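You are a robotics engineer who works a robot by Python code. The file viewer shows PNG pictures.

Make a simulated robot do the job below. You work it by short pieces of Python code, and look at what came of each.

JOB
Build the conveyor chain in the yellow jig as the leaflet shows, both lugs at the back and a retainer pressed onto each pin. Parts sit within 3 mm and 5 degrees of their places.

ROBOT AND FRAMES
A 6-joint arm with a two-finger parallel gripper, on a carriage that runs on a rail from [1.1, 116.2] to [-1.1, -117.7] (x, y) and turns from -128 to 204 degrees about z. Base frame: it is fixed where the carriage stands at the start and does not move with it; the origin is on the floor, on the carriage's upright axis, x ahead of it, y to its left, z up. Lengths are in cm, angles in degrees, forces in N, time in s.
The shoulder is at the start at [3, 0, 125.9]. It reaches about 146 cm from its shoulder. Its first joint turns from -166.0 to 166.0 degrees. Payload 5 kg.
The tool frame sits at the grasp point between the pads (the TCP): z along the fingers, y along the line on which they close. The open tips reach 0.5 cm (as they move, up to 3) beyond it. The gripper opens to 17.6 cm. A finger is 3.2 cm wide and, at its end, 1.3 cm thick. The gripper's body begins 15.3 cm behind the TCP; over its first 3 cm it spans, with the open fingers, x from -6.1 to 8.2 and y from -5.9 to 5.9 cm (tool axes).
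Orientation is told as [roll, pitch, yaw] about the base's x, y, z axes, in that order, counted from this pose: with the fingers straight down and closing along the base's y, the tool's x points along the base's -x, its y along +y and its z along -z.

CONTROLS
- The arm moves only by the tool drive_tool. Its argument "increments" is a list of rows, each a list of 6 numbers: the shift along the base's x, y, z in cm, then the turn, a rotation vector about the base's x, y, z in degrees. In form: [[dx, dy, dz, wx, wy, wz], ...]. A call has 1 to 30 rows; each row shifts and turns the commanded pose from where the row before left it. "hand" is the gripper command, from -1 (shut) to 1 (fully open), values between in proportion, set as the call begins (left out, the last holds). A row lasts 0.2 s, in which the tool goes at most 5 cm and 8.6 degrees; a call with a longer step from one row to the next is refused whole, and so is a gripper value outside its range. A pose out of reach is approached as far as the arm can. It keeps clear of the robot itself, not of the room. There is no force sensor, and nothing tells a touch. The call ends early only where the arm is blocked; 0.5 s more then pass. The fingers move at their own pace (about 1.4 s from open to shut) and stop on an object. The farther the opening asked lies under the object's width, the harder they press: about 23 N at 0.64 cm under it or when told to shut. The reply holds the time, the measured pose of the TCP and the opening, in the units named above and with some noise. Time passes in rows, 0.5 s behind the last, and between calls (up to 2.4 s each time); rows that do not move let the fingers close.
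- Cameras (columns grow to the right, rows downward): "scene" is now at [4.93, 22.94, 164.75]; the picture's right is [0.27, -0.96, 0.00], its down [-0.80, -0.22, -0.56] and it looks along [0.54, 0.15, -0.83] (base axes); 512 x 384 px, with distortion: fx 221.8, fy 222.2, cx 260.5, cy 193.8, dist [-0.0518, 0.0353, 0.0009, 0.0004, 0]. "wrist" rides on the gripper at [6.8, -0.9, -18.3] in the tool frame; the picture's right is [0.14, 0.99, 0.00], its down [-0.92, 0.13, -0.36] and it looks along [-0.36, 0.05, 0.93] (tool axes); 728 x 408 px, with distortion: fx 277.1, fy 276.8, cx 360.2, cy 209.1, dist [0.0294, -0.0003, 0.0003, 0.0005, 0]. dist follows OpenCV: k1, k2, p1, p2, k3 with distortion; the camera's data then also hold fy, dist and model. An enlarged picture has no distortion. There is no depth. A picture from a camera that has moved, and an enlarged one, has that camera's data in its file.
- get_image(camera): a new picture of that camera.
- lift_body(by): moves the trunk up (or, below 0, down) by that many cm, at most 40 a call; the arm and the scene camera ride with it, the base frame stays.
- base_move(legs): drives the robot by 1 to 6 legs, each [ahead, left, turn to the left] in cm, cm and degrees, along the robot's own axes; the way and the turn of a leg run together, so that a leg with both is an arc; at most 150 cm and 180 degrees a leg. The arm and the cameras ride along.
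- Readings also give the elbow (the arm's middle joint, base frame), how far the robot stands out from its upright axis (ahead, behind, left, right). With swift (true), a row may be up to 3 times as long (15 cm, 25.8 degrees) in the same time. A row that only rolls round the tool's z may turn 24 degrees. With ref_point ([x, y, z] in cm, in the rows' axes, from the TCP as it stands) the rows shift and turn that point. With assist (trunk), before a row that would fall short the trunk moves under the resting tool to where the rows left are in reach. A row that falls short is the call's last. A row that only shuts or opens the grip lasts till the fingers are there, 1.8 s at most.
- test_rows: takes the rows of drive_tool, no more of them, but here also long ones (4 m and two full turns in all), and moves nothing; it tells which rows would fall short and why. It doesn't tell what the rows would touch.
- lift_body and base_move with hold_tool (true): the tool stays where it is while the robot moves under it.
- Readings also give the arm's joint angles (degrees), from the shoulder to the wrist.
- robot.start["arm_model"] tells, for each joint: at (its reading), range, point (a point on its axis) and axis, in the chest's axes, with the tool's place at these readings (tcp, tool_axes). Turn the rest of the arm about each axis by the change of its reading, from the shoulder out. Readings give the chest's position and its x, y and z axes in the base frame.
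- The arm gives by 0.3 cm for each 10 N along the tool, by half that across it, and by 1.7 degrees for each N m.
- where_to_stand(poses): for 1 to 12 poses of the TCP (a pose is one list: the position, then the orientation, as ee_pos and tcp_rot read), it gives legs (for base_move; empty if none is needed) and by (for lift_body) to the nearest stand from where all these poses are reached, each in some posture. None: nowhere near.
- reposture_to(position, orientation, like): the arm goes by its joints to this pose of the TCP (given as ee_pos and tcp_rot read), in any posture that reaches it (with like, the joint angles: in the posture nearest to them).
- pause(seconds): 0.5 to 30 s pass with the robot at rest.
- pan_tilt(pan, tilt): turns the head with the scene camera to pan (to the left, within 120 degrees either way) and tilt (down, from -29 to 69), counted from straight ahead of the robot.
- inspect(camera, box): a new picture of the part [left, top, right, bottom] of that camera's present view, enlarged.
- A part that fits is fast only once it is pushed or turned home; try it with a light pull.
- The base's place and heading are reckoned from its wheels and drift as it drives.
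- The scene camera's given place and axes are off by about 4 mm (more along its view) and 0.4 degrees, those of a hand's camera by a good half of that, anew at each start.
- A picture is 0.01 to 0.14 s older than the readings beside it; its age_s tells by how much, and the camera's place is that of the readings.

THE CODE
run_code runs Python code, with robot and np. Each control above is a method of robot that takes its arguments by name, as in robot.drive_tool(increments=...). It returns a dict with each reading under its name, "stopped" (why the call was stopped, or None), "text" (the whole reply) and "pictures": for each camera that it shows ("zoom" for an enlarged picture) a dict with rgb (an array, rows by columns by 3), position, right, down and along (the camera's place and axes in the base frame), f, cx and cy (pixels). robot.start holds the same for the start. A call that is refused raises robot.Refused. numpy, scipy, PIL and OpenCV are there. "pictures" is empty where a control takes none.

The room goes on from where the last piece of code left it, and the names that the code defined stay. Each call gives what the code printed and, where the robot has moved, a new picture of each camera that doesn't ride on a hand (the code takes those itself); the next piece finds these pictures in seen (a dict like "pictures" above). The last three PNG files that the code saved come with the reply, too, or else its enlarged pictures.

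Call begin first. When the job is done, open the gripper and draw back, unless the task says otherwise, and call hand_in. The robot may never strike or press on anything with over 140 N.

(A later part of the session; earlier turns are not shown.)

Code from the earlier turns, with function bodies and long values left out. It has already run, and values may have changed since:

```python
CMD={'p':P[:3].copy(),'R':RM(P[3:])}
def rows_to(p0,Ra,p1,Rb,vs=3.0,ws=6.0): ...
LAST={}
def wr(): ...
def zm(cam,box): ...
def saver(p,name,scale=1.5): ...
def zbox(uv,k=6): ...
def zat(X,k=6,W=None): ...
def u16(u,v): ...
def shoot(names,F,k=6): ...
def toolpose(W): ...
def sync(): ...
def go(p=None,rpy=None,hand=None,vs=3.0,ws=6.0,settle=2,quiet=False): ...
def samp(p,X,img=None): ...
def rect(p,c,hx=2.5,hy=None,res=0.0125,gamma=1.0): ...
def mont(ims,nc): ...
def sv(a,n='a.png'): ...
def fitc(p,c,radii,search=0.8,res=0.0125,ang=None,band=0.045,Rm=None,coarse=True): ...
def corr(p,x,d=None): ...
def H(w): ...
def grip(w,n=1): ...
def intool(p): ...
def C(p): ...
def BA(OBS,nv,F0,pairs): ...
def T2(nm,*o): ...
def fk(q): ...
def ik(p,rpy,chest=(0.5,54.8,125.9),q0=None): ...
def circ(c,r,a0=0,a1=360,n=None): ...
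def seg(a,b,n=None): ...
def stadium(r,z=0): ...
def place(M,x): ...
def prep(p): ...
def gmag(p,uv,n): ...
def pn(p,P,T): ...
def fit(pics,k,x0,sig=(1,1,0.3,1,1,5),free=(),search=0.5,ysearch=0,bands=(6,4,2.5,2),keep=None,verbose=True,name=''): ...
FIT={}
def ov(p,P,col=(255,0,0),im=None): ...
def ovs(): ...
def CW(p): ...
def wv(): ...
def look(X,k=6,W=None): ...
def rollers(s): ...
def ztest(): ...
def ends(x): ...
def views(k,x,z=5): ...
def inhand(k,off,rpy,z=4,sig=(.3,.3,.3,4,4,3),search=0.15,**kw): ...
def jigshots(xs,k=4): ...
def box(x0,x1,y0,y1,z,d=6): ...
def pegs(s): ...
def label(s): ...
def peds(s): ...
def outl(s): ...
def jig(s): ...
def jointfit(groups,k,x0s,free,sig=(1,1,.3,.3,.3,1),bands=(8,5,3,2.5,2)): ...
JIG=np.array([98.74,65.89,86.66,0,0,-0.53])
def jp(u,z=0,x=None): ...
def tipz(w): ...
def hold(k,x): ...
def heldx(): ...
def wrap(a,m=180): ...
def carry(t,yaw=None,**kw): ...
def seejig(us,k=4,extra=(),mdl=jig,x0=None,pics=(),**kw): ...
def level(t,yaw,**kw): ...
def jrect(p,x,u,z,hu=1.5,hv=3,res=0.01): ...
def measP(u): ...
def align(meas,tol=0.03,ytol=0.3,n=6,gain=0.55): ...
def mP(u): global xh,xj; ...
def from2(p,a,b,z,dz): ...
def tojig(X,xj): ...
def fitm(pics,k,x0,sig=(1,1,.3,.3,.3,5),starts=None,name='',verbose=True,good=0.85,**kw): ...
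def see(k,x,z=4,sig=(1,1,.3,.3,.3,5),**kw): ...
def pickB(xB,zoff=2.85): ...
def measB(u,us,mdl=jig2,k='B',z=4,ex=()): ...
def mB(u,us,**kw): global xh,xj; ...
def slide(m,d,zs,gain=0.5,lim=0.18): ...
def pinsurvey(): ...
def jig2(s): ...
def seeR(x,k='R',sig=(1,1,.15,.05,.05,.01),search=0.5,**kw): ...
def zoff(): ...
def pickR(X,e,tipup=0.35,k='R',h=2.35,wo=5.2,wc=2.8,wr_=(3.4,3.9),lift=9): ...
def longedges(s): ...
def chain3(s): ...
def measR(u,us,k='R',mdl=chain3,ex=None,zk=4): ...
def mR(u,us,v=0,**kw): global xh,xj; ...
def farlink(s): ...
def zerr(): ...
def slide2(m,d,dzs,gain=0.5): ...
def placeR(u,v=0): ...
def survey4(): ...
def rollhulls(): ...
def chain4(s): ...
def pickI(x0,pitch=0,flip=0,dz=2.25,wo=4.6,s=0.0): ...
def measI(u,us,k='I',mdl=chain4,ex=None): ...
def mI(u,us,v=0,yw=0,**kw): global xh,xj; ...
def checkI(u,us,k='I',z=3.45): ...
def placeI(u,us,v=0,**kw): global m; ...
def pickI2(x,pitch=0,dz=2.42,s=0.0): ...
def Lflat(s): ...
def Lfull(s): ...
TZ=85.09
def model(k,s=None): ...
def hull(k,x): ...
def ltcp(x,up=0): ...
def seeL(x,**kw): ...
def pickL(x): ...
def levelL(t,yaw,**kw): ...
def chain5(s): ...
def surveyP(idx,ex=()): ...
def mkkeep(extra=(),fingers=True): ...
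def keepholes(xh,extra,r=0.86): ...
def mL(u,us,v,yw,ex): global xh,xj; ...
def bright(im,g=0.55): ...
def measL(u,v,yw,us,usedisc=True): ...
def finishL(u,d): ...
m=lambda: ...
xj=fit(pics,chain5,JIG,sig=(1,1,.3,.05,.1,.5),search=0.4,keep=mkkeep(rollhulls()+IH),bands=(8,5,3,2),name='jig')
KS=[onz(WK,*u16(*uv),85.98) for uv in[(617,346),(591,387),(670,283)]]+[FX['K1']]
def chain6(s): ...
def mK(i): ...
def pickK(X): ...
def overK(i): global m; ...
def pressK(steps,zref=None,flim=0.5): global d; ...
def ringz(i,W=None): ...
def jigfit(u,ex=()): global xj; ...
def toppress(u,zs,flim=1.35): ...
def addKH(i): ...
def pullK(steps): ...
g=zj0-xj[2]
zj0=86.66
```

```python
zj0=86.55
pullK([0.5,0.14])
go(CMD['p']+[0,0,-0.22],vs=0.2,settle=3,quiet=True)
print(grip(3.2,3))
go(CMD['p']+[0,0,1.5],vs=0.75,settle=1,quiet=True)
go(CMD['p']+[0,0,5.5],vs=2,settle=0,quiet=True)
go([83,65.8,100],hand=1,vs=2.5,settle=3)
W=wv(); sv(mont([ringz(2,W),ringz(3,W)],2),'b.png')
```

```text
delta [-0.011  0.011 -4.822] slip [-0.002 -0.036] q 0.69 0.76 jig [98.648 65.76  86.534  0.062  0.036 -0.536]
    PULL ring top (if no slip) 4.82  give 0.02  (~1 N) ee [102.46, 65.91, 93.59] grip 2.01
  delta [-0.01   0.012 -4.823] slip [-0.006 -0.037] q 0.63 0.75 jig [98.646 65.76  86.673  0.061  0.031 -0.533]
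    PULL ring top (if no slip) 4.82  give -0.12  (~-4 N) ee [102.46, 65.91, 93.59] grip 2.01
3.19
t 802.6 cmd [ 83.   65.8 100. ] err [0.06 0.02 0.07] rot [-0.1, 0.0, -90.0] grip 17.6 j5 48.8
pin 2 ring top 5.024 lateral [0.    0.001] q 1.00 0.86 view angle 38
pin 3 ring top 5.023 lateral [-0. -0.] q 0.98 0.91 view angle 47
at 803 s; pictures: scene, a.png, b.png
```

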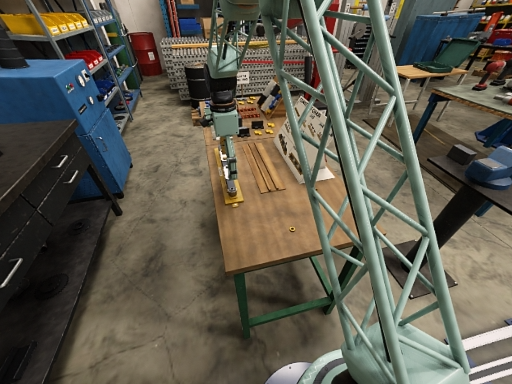

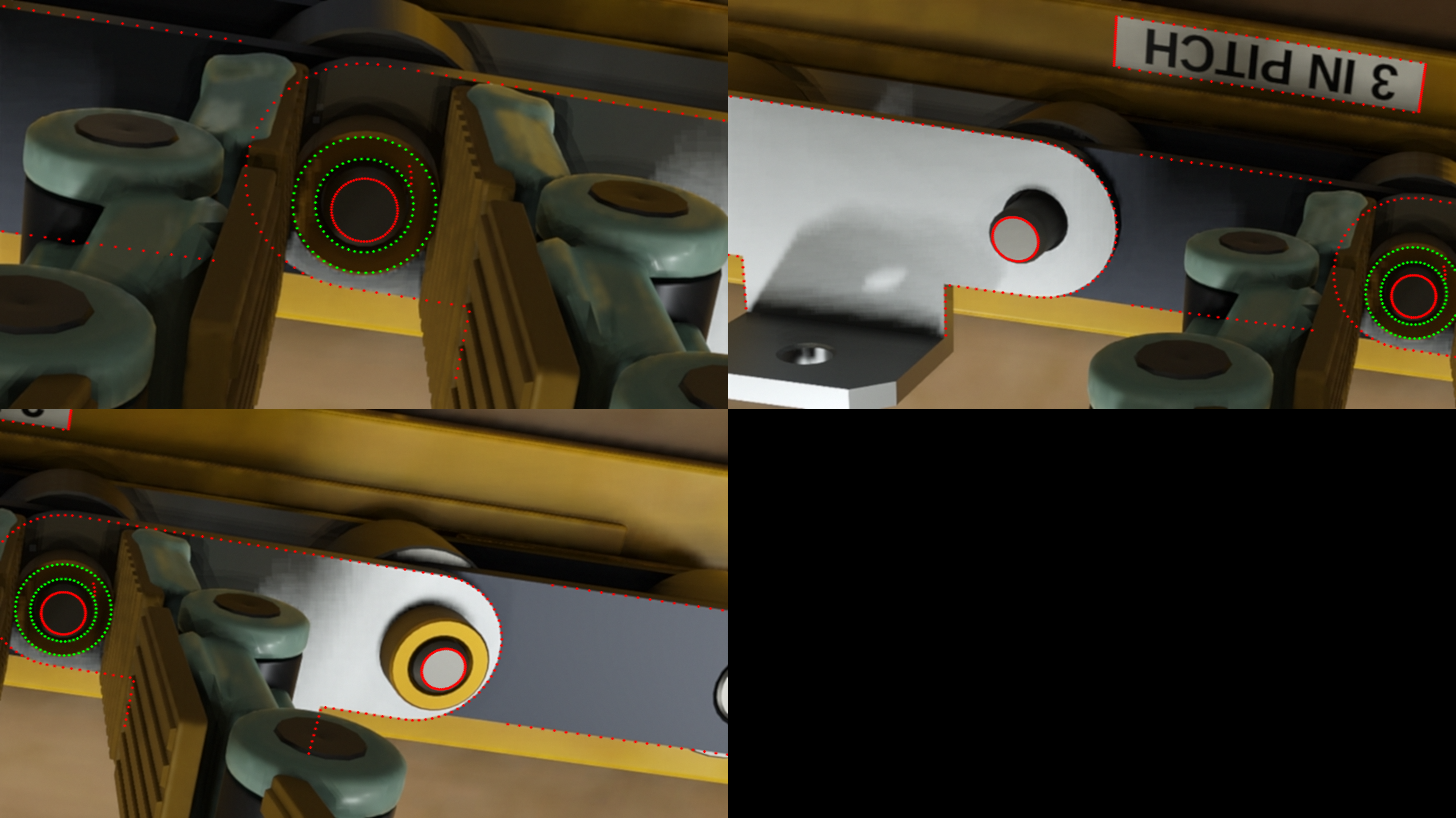

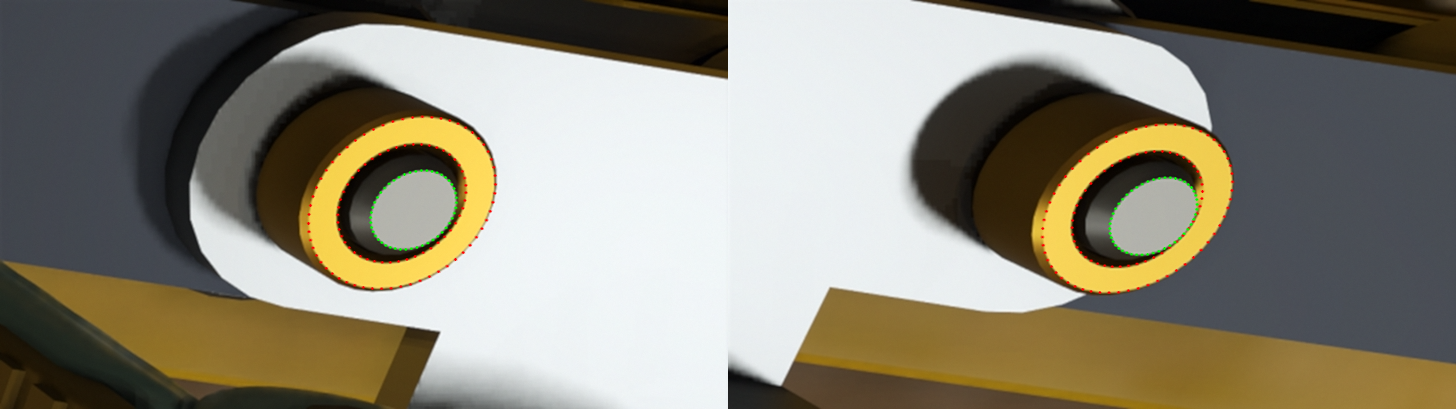

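```python
go([70,45,101],[0,-5,-90],hand=H(3.3),vs=3,settle=0,quiet=True)
go([73.85,28.9,98],vs=2.5,settle=0,quiet=True)
go([73.85,28.9,92],vs=1.5,settle=3)
x=seeR(np.r_[73.85,28.55,TZ+0.89+zoff()],'K',sig=(1,1,.02,.05,.05,.01),starts=[(0,0)]); print(FIT['q'])
sv(mont([ovs()[0],wr()['rgb']],2),'a.png')
sv(zm('scene',[270,70,400,200])['rgb'],'b.png')
```

```text
t 808.3 cmd [73.85 28.9  92.  ] err [0.09 0.13 0.06] rot [-0.1, -5.0, -90.0] grip 3.27 j5 35.4
K [73.734 28.588 85.896 -0.     0.002  0.   ] q 0.69
0.6851851851851852
at 808 s; pictures: scene, a.png, b.png
```

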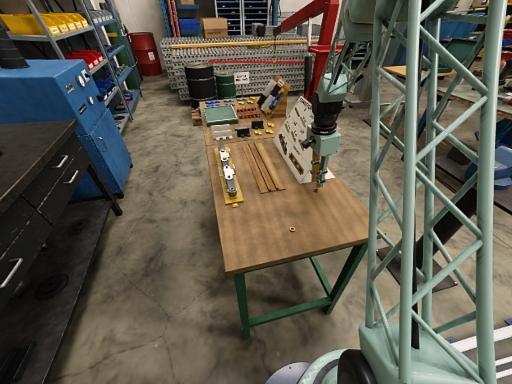

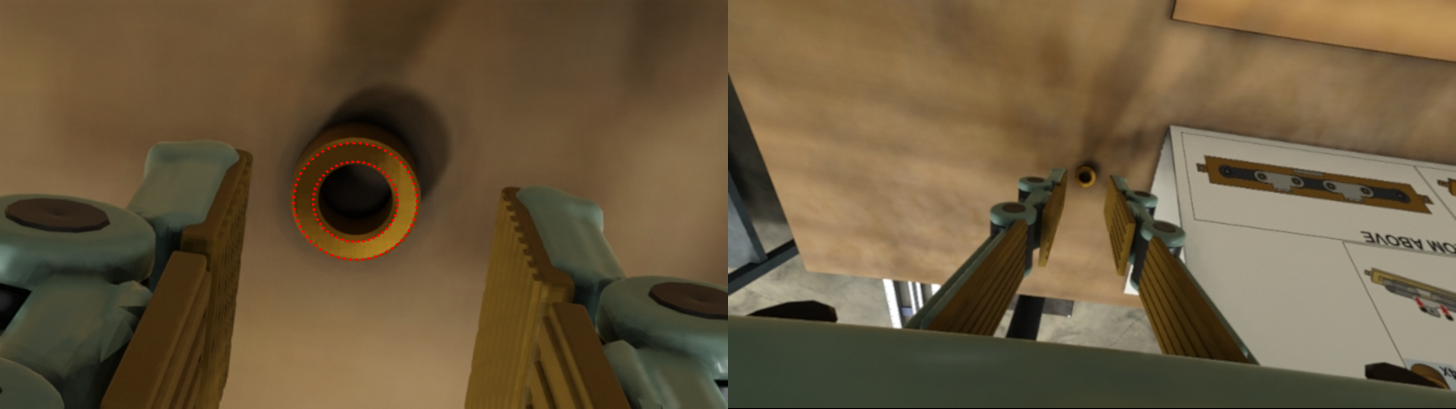

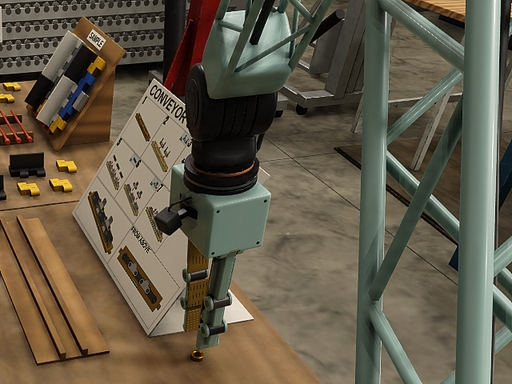

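```python
pickR(np.array([73.73,28.59]),[0,-5,-90],tipup=0.05,k='K',h=0.89,wo=3.3,wc=1.0,wr_=(1.6,2.2),lift=10)
```

```text
K [73.793 28.517 85.978  0.001  0.    -0.   ] q 0.99
t 812.4 cmd [73.793 28.691 88.168] err [-0.033  0.209  0.112] rot [-0.1, -5.0, -90.0] grip 3.27 j5 31.8
K [73.838 28.513 85.899  0.001 -0.001  0.   ] q 0.68
grip 2.0
K [73.835 28.499 87.399 -0.008 -0.005 -0.   ] q 0.59
in hand [0.006 0.042 2.278]
at 816 s; pictures: scene, b.png
```

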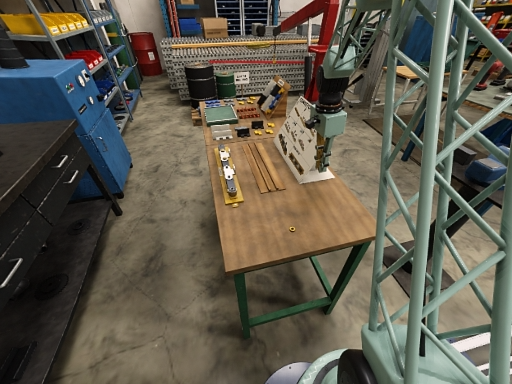

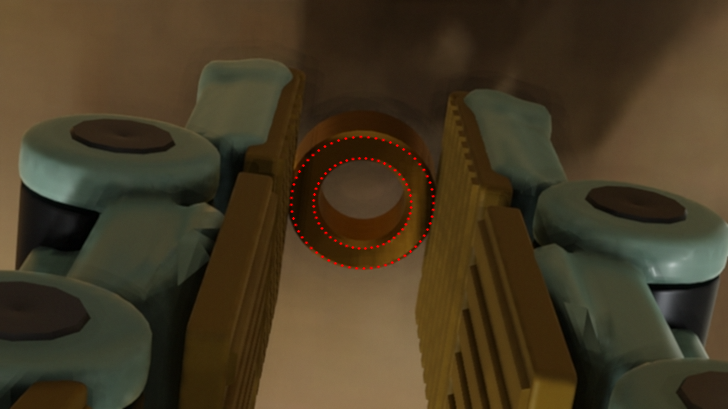

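```python
d,_=overK(1)
go(CMD['p']+[0.7*d[0],0.7*d[1],d[2]+6.35],settle=3)
d,_=align(m,tol=0.05,n=8,gain=0.7); print(d)
```

```text
t 823.9 cmd [94.676 66.054 95.829] err [0.214 0.196 0.231] rot [-0.1, -5.0, -90.0] grip 2.0 j5 57.3
  delta [-0.049 -0.153 -7.088] slip [-0.01  -0.002] q 0.56 0.79 jig [98.491 65.667 86.47   0.056  0.024 -0.59 ]
t 824.8 cmd [94.642 66.    95.091] err [0.138 0.17  0.129] rot [-0.1, -5.0, -90.0] grip 2.0 j5 56.6
  delta [ 0.018 -0.054 -6.296] slip [ 0.    -0.005] q 0.56 0.78 jig [98.534 65.709 86.529  0.057 -0.034 -0.596]
[ 0.018  0.022 -6.296]
at 825 s; pictures: scene, a.png
```

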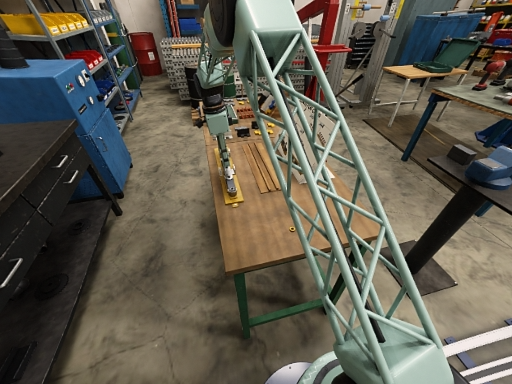

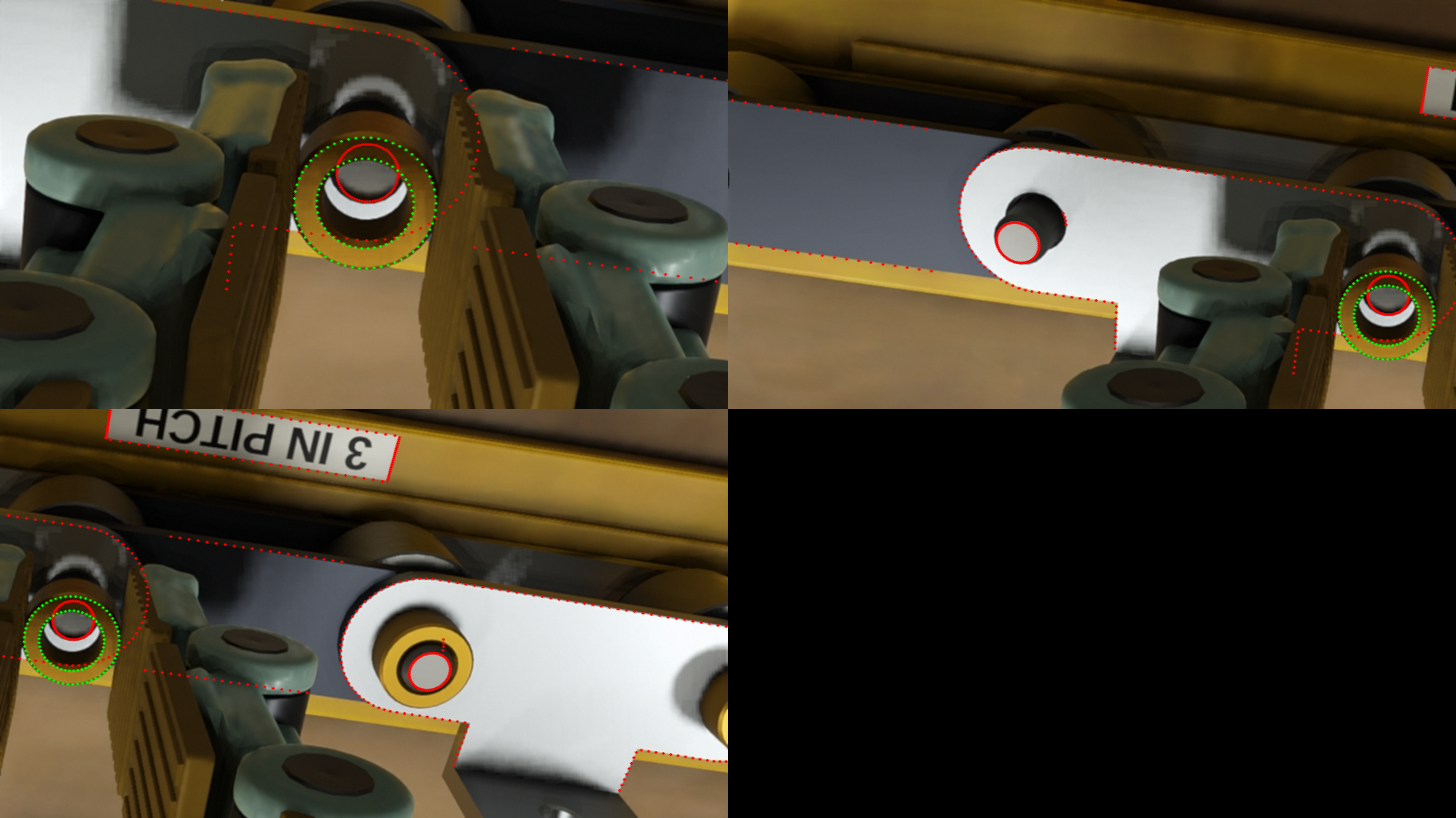

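```python
zj0=pressK([0.4,0.25,0.25,0.25,0.2,0.15],flim=0.3)
```

```text
delta [ 0.027 -0.068 -5.865] slip [-0.005 -0.005] q 0.60 0.81 jig [98.539 65.697 86.558  0.042 -0.008 -0.575]
    ring top (if no slip) 5.86  give -0.03  (~-1 N) ee [94.7, 66.24, 94.78] grip 2.00
  delta [ 0.003 -0.091 -5.781] slip [-0.004 -0.007] q 0.62 0.79 jig [98.515 65.673 86.392  0.057 -0.004 -0.536]
    ring top (if no slip) 5.78  give 0.14  (~5 N) ee [94.95, 66.14, 94.78] grip 2.00
  delta [ 0.01  -0.092 -5.406] slip [ 0.001 -0.014] q 0.63 0.78 jig [98.527 65.66  86.517  0.034 -0.013 -0.617]
    ring top (if no slip) 5.41  give 0.01  (~0 N) ee [94.75, 66.15, 94.35] grip 2.00
  delta [ 0.002 -0.08  -5.174] slip [-0.003 -0.003] q 0.69 0.75 jig [98.514 65.688 86.499  0.056 -0.015 -0.551]
    ring top (if no slip) 5.17  give 0.03  (~1 N) ee [94.85, 66.14, 94.19] grip 2.00
  delta [-0.004 -0.079 -4.955] slip [-0.005  0.001] q 0.76 0.79 jig [98.507 65.693 86.521  0.016 -0.058 -0.547]
    ring top (if no slip) 4.96  give 0.01  (~0 N) ee [94.67, 66.08, 94.03] grip 2.00
  delta [-0.001 -0.075 -4.849] slip [-0.009 -0.002] q 0.75 0.83 jig [98.507 65.698 86.478  0.014 -0.069 -0.5  ]
    ring top (if no slip) 4.85  give 0.05  (~2 N) ee [94.95, 66.03, 93.77] grip 2.00
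at 831 s; pictures: scene, a.png
```

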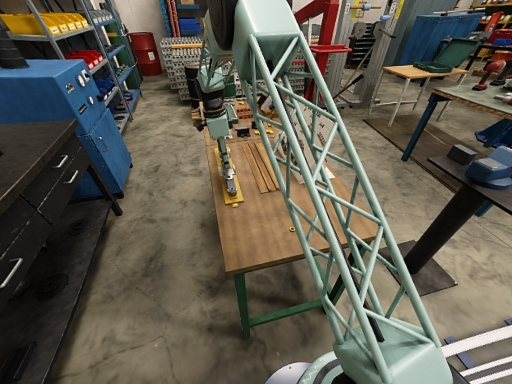

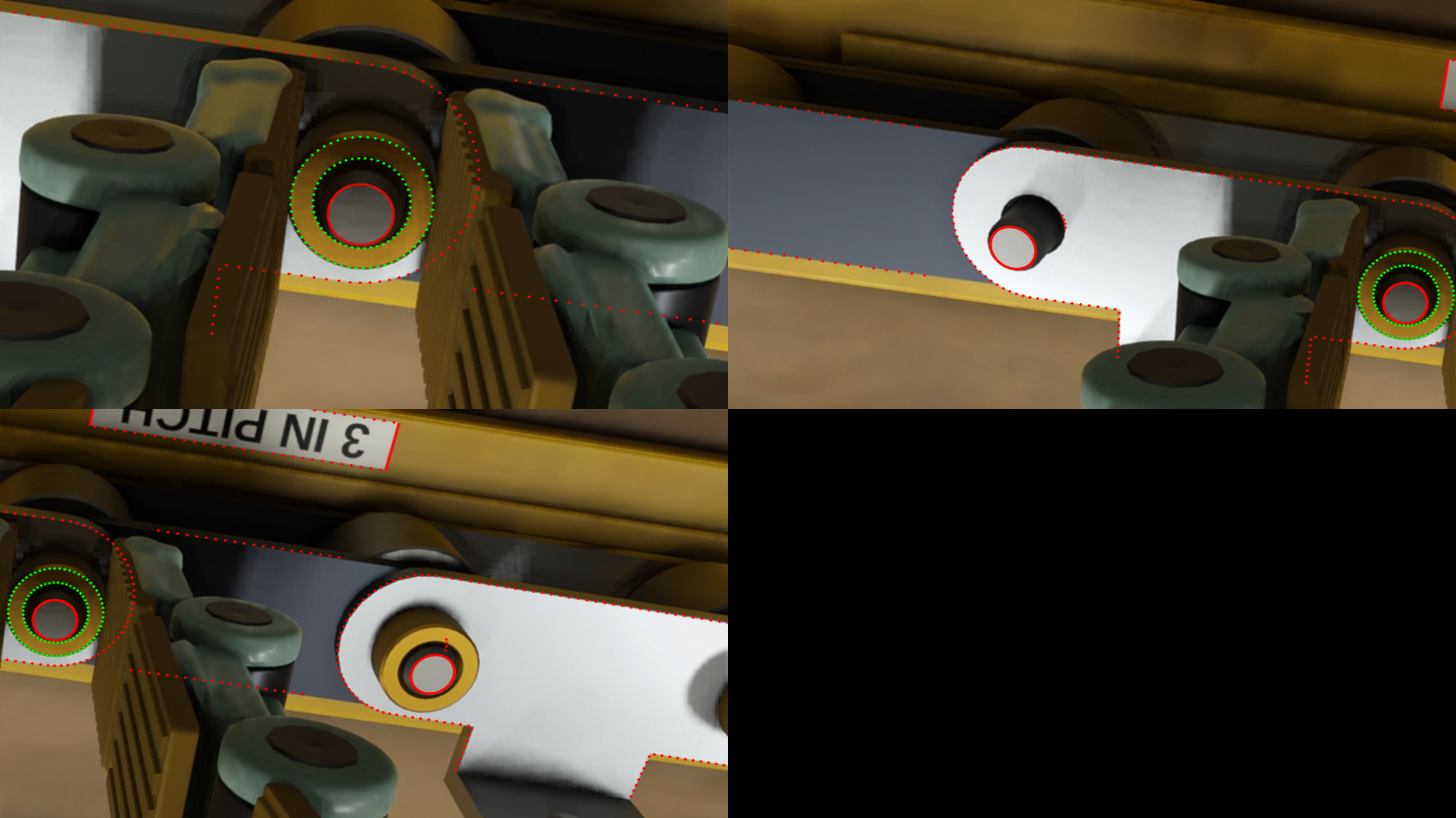

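```python
pressK([0.15,0.2,0.15,0.1],zref=zj0,flim=0.55)
g=zj0-xj[2]
pullK([g,0.15])
```

```text
delta [ 0.001 -0.042 -4.928] slip [-0.001  0.002] q 0.76 0.78 jig [98.516 65.726 86.249  0.018 -0.084 -0.611]
    ring top (if no slip) 4.93  give 0.28  (~9 N) ee [94.79, 66.06, 93.91] grip 2.00
  delta [-0.005 -0.043 -4.927] slip [-0.004 -0.004] q 0.74 0.77 jig [98.508 65.725 86.048  0.009 -0.043 -0.519]
    ring top (if no slip) 4.93  give 0.48  (~16 N) ee [94.8, 66.07, 93.91] grip 2.00
  delta [-0.    -0.022 -4.861] slip [ 0.002 -0.054] q 0.76 0.80 jig [98.517 65.69  85.968 -0.017 -0.109 -0.625]
    ring top (if no slip) 4.86  give 0.56  (~19 N) ee [94.83, 66.21, 93.93] grip 2.00
  delta [-0.003 -0.017 -4.865] slip [ 0.001 -0.049] q 0.76 0.80 jig [98.513 65.703 86.523 -0.004 -0.083 -0.576]
    PULL ring top (if no slip) 4.87  give 0.01  (~0 N) ee [94.83, 66.2, 93.93] grip 2.00
  delta [-0.003 -0.014 -4.865] slip [-0.    -0.047] q 0.75 0.80 jig [98.513 65.708 86.673  0.016 -0.086 -0.572]
    PULL ring top (if no slip) 4.87  give -0.14  (~-5 N) ee [94.83, 66.2, 93.93] grip 2.00
at 837 s; pictures: scene, a.png
```

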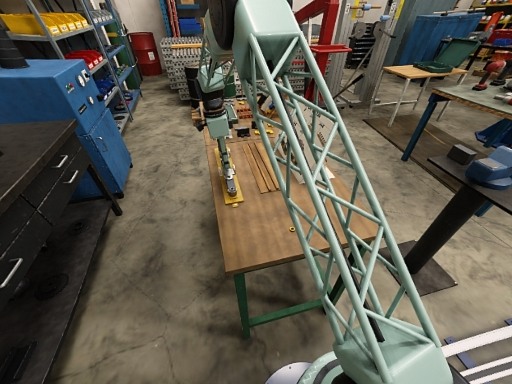

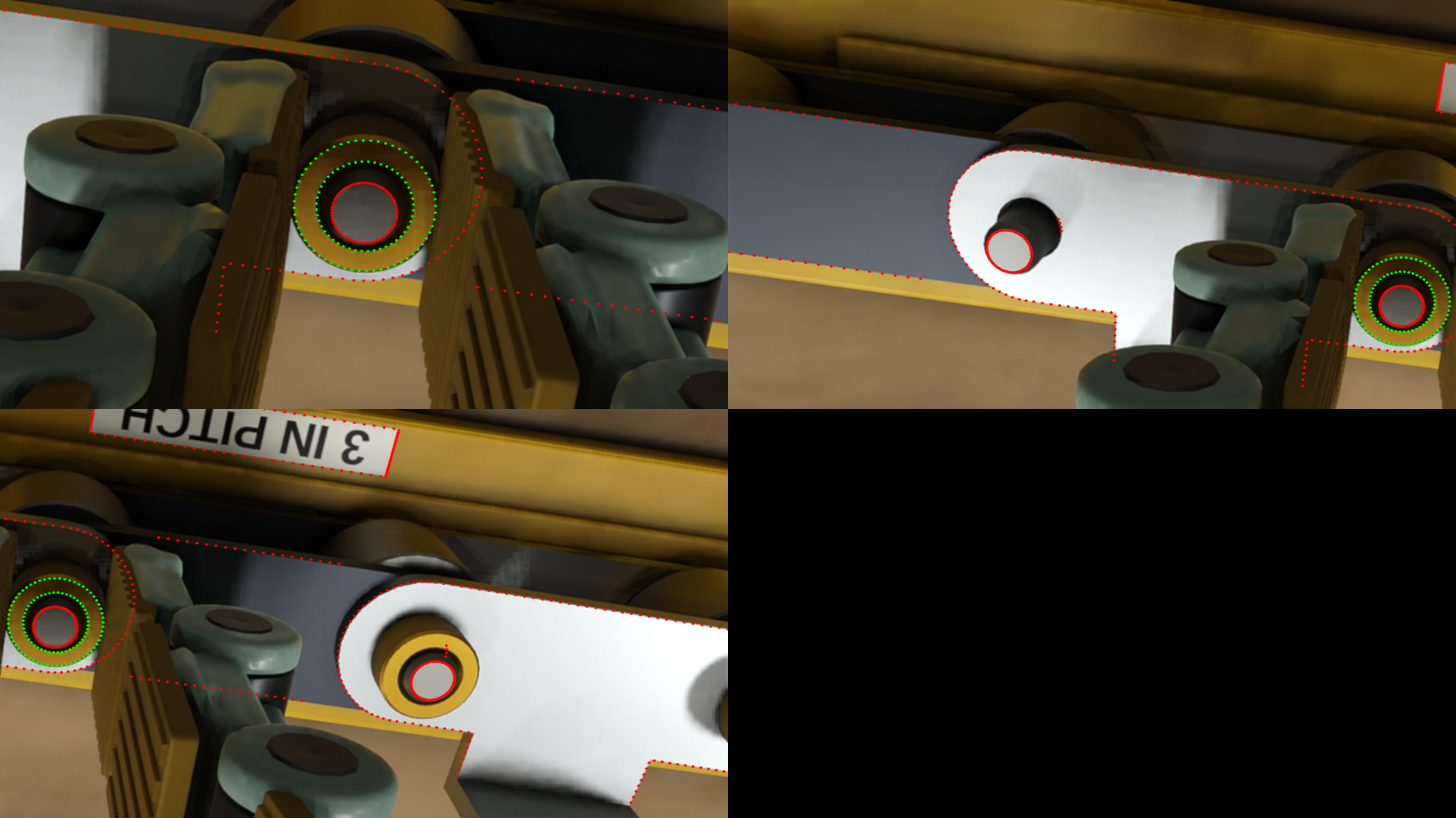

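```python
go(CMD['p']+[0,0,-0.22],vs=0.2,settle=3,quiet=True)
print(grip(3.2,3))
go(CMD['p']+[0,0,1.5],vs=0.75,settle=1,quiet=True)
go(CMD['p']+[0,0,5.5],vs=2,settle=0,quiet=True)
go([78,65.8,100],[0,0,-90],hand=1,vs=2.5,settle=3)
W=wv(); sv(mont([ringz(1,W),ringz(2,W)],2),'c.png')
go([60,52,99],hand=H(3.3),vs=3,settle=0,quiet=True)
pickK(np.array(KS[3][:2]))
```

```text
3.21
t 842.6 cmd [ 78.   65.8 100. ] err [0.08 0.12 0.14] rot [-0.2, -0.2, -89.8] grip 17.6 j5 45.4
pin 1 ring top 5.022 lateral [0.001 0.001] q 1.00 0.83 view angle 35
pin 2 ring top 5.024 lateral [0. 0.] q 0.92 0.81 view angle 44
K [55.396 47.249 85.703  0.001  0.    -0.   ] q 0.78
t 848.8 cmd [55.396 47.249 88.09 ] err [0.054 0.281 0.28 ] rot [0.1, -0.1, -90.3] grip 3.33 j5 15.6
K [55.422 47.264 85.773  0.003  0.002  0.   ] q 0.62
grip 2.01
K [55.431 47.245 87.273 -0.008 -0.    -0.   ] q 0.51
in hand [-0.004  0.035  2.317]
at 852 s; pictures: scene, c.png, b.png
```

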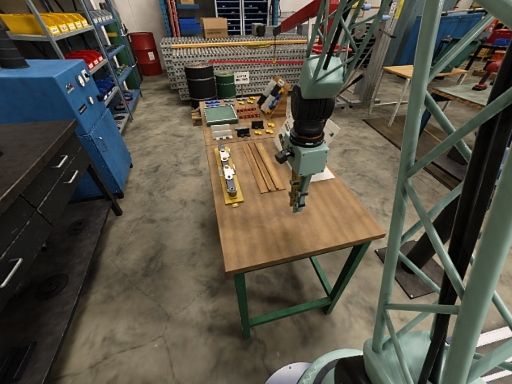

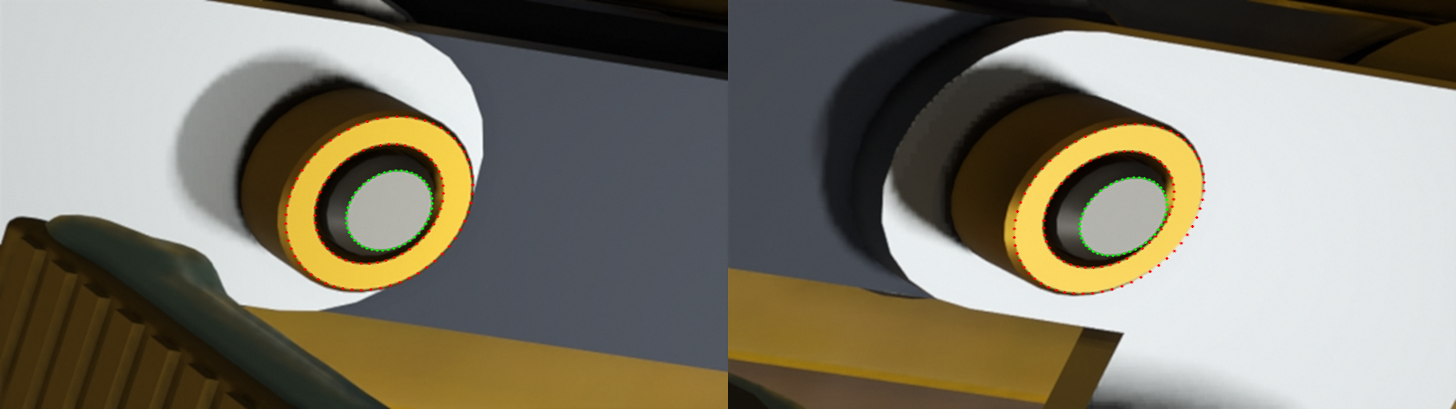

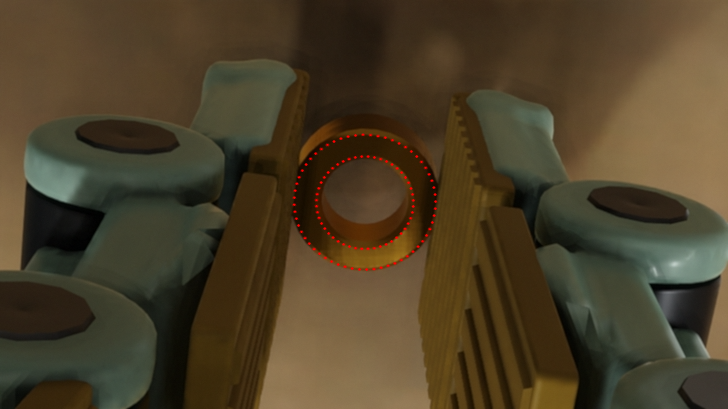

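```python
d,_=overK(0)
go(CMD['p']+[0.7*d[0],0.7*d[1],d[2]+6.35],settle=3)
d,_=align(m,tol=0.05,n=8,gain=0.7); print(d)
```

```text
t 859.0 cmd [87.058 65.923 95.877] err [-0.058  0.197  0.423] rot [0.1, -0.2, -90.4] grip 2.01 j5 48.7
  delta [ 0.159 -0.187 -7.172] slip [ 0.015 -0.002] q 0.55 0.91 jig [98.725 65.603 86.384  0.025  0.024 -0.636]
t 859.9 cmd [87.169 65.837 95.055] err [-0.089  0.123  0.385] rot [0.1, -0.2, -90.4] grip 2.01 j5 48.0
  delta [ 0.073 -0.058 -6.28 ] slip [ 0.011 -0.007] q 0.57 0.88 jig [98.745 65.671 86.449 -0.004  0.046 -0.487]
  moved [0.051 0.   ] 0
  delta [-0.035 -0.024 -6.275] slip [ 0.008 -0.006] q 0.59 0.87 jig [98.686 65.682 86.456  0.022  0.039 -0.605]
[-0.035  0.04  -6.275]
at 861 s; pictures: scene, a.png
```

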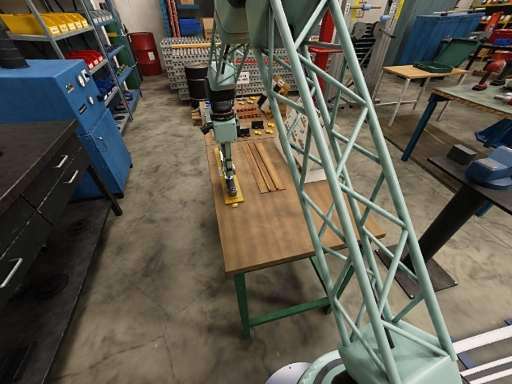

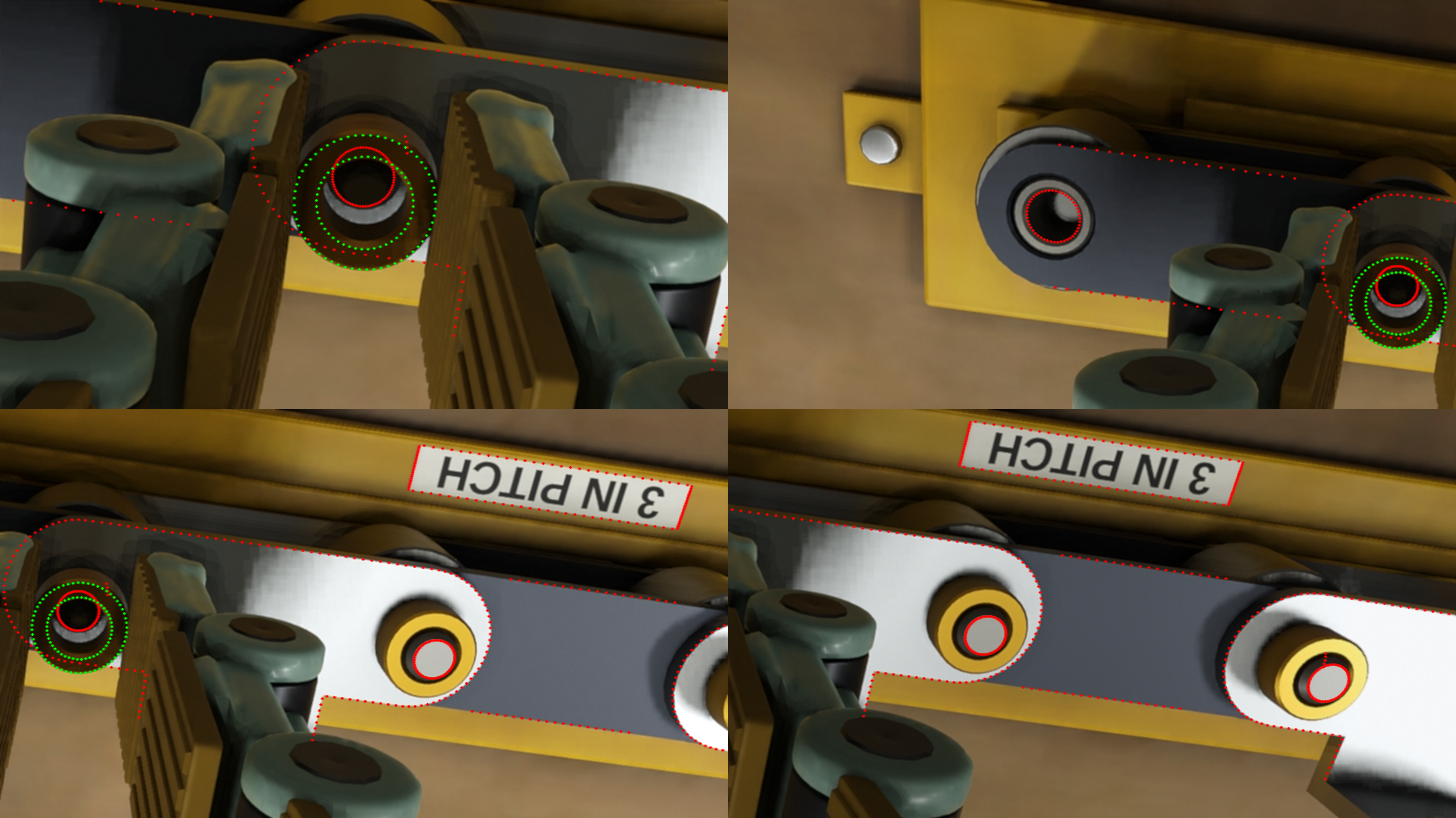

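```python
zj0=pressK([0.35,0.25,0.25,0.25,0.2,0.15],flim=0.3)
```

```text
delta [-0.058 -0.106 -5.877] slip [ 0.011 -0.002] q 0.54 0.88 jig [98.665 65.625 86.505  0.045  0.033 -0.501]
    ring top (if no slip) 5.88  give -0.05  (~-2 N) ee [87.09, 66.09, 95.08] grip 2.01
  delta [-0.048 -0.089 -5.664] slip [ 0.01  -0.004] q 0.55 0.85 jig [98.674 65.606 86.461  0.024  0.068 -0.67 ]
    ring top (if no slip) 5.66  give -0.01  (~-0 N) ee [87.2, 66.18, 94.74] grip 2.01
  delta [-0.07  -0.07  -5.449] slip [ 0.006 -0.008] q 0.55 0.85 jig [98.648 65.639 86.431 -0.019  0.043 -0.583]
    ring top (if no slip) 5.45  give 0.03  (~1 N) ee [87.27, 66.03, 94.53] grip 2.01
  delta [-0.061 -0.061 -5.241] slip [0.013 0.002] q 0.61 0.86 jig [98.664 65.657 86.397  0.049  0.003 -0.584]
    ring top (if no slip) 5.24  give 0.06  (~2 N) ee [87.16, 65.87, 94.2] grip 2.01
  delta [-0.07  -0.065 -5.025] slip [0.003 0.008] q 0.68 0.83 jig [98.645 65.676 86.389  0.052  0.122 -0.499]
    ring top (if no slip) 5.02  give 0.07  (~2 N) ee [87.19, 65.99, 94.02] grip 2.01
  delta [-0.018 -0.048 -4.968] slip [-0.004  0.006] q 0.70 0.84 jig [98.69  65.687 86.29   0.042  0.149 -0.523]
    ring top (if no slip) 4.97  give 0.17  (~6 N) ee [87.15, 65.97, 93.97] grip 2.01
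at 867 s; pictures: scene, a.png
```

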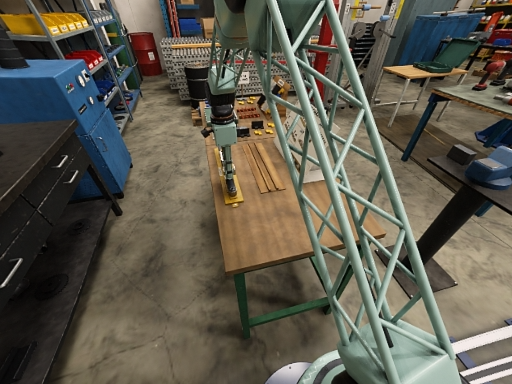

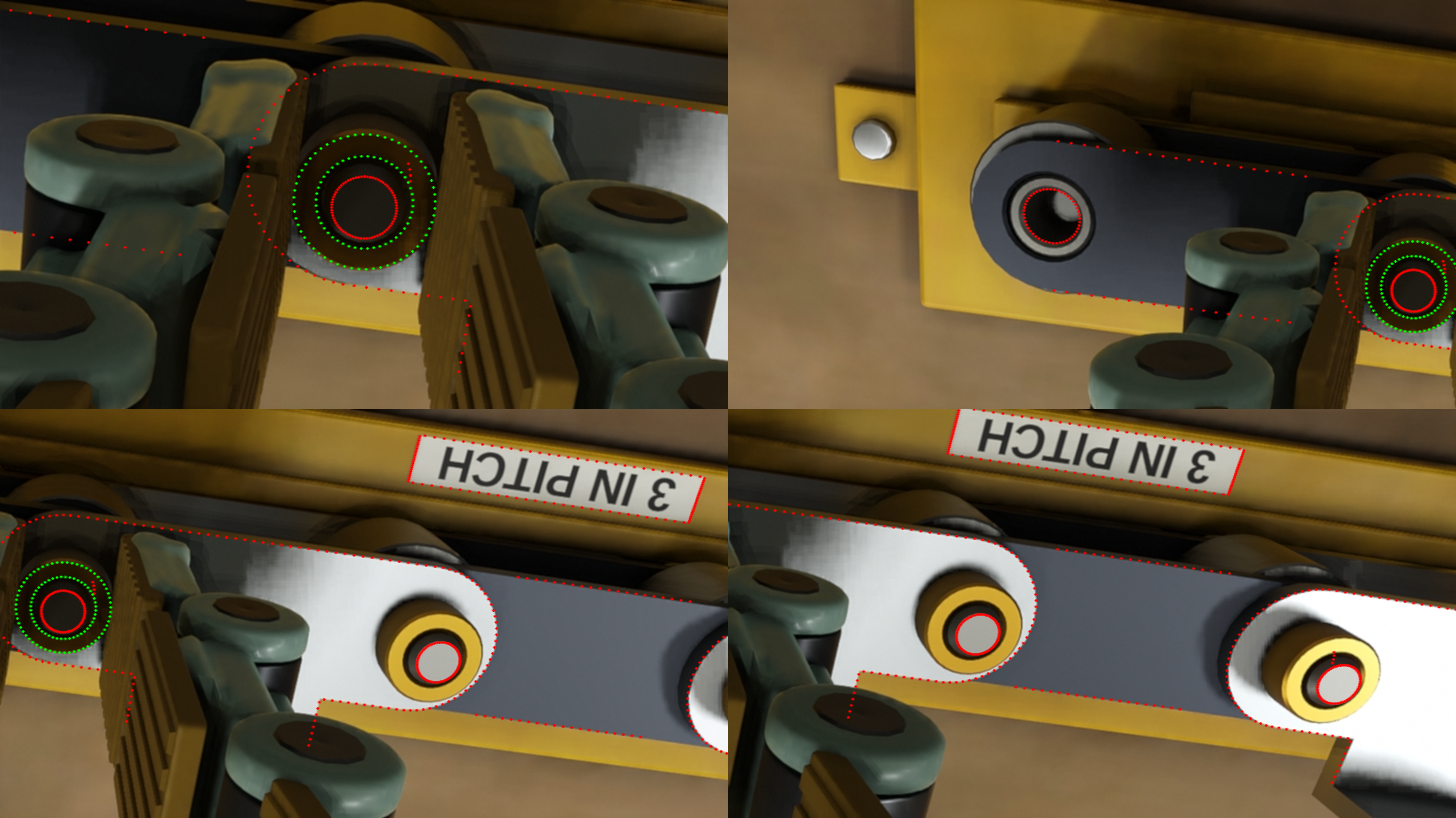

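```python
zj0=86.41
pressK([0.2,0.15,0.1],zref=zj0,flim=0.5)
g=zj0-xj[2]
pullK([g,0.14])
```

```text
delta [-0.011 -0.046 -4.961] slip [-0.004  0.005] q 0.65 0.81 jig [98.698 65.672 86.112  0.008  0.076 -0.6  ]
    ring top (if no slip) 4.96  give 0.30  (~10 N) ee [87.13, 66.12, 93.95] grip 2.01
  delta [-0.046 -0.006 -4.869] slip [-0.008 -0.002] q 0.64 0.64 jig [98.657 65.686 86.039 -0.007  0.151 -0.697]
    ring top (if no slip) 4.87  give 0.37  (~12 N) ee [87.14, 66.12, 93.93] grip 2.01
  delta [-0.032  0.    -4.795] slip [-0.006 -0.04 ] q 0.65 0.72 jig [98.674 65.653 86.004 -0.045  0.193 -0.701]
    ring top (if no slip) 4.80  give 0.41  (~14 N) ee [87.28, 65.92, 93.84] grip 2.01
  delta [-0.015 -0.002 -4.806] slip [-0.    -0.041] q 0.63 0.78 jig [98.696 65.65  86.408  0.028  0.151 -0.698]
    PULL ring top (if no slip) 4.81  give 0.00  (~0 N) ee [87.28, 65.94, 93.84] grip 2.01
  delta [-0.016 -0.002 -4.808] slip [ 0.001 -0.043] q 0.64 0.77 jig [98.696 65.648 86.549  0.03   0.136 -0.706]
    PULL ring top (if no slip) 4.81  give -0.14  (~-5 N) ee [87.28, 65.94, 93.84] grip 2.01
at 873 s; pictures: scene, a.png
```

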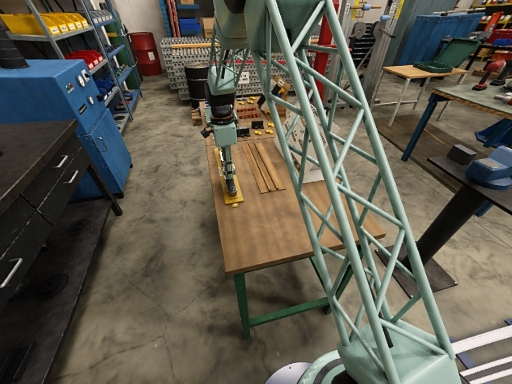

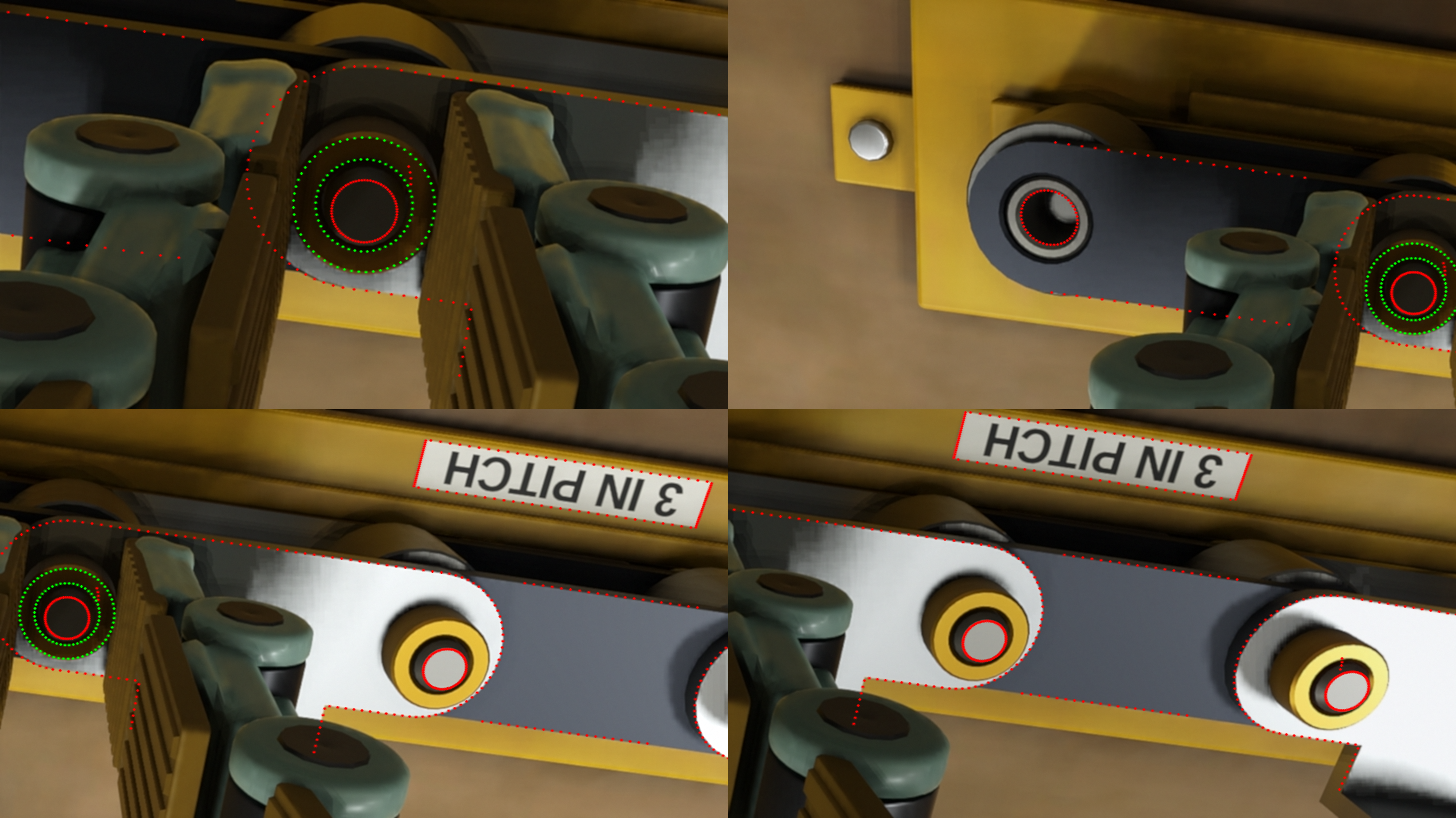

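```python
go(CMD['p']+[0,0,-0.2],vs=0.2,settle=3,quiet=True)
print(grip(3.2,3))
go(CMD['p']+[0,0,1.5],vs=0.75,settle=1,quiet=True)
go(CMD['p']+[0,0,5.5],vs=2,settle=0,quiet=True)
go([70,65.8,100],[0,0,-90],hand=1,vs=2.5,settle=3)
W=wv(); sv(mont([ringz(0,W),ringz(1,W)],2),'a.png')
go([98.6,65.8,101],[0,0,-90.5],vs=2.5,settle=4)
W=wv(); pics=[look(jp(u,3),4,W) for u in (-15,-5,5,15)]
xj=fit(pics,chain6,JIG,sig=(1,1,.3,.05,.1,.5),search=0.4,keep=mkkeep(),verbose=False,bands=(8,5,3,2)); print(xj,FIT['q'])
sv(mont([bright(o) for o in ovs()],2),'b.png'); sv(bright(wr()['rgb']),'c.png')
```

```text
3.15
t 878.6 cmd [ 70.   65.8 100. ] err [-0.02  0.24  0.48] rot [-0.1, 0.0, -90.3] grip 17.6 j5 40.3
pin 0 ring top 5.029 lateral [-0.    -0.001] q 1.00 0.79 view angle 35
pin 1 ring top 5.027 lateral [0. 0.] q 0.88 0.63 view angle 44
t 881.8 cmd [ 98.6  65.8 101. ] err [-0.09  0.07  0.32] rot [-0.2, 0.0, -90.3] grip 17.6 j5 64.5
[98.814 65.644 86.379  0.024 -0.039 -0.627] 0.9015606242496998
at 882 s; pictures: scene, a.png, b.png, c.png
```

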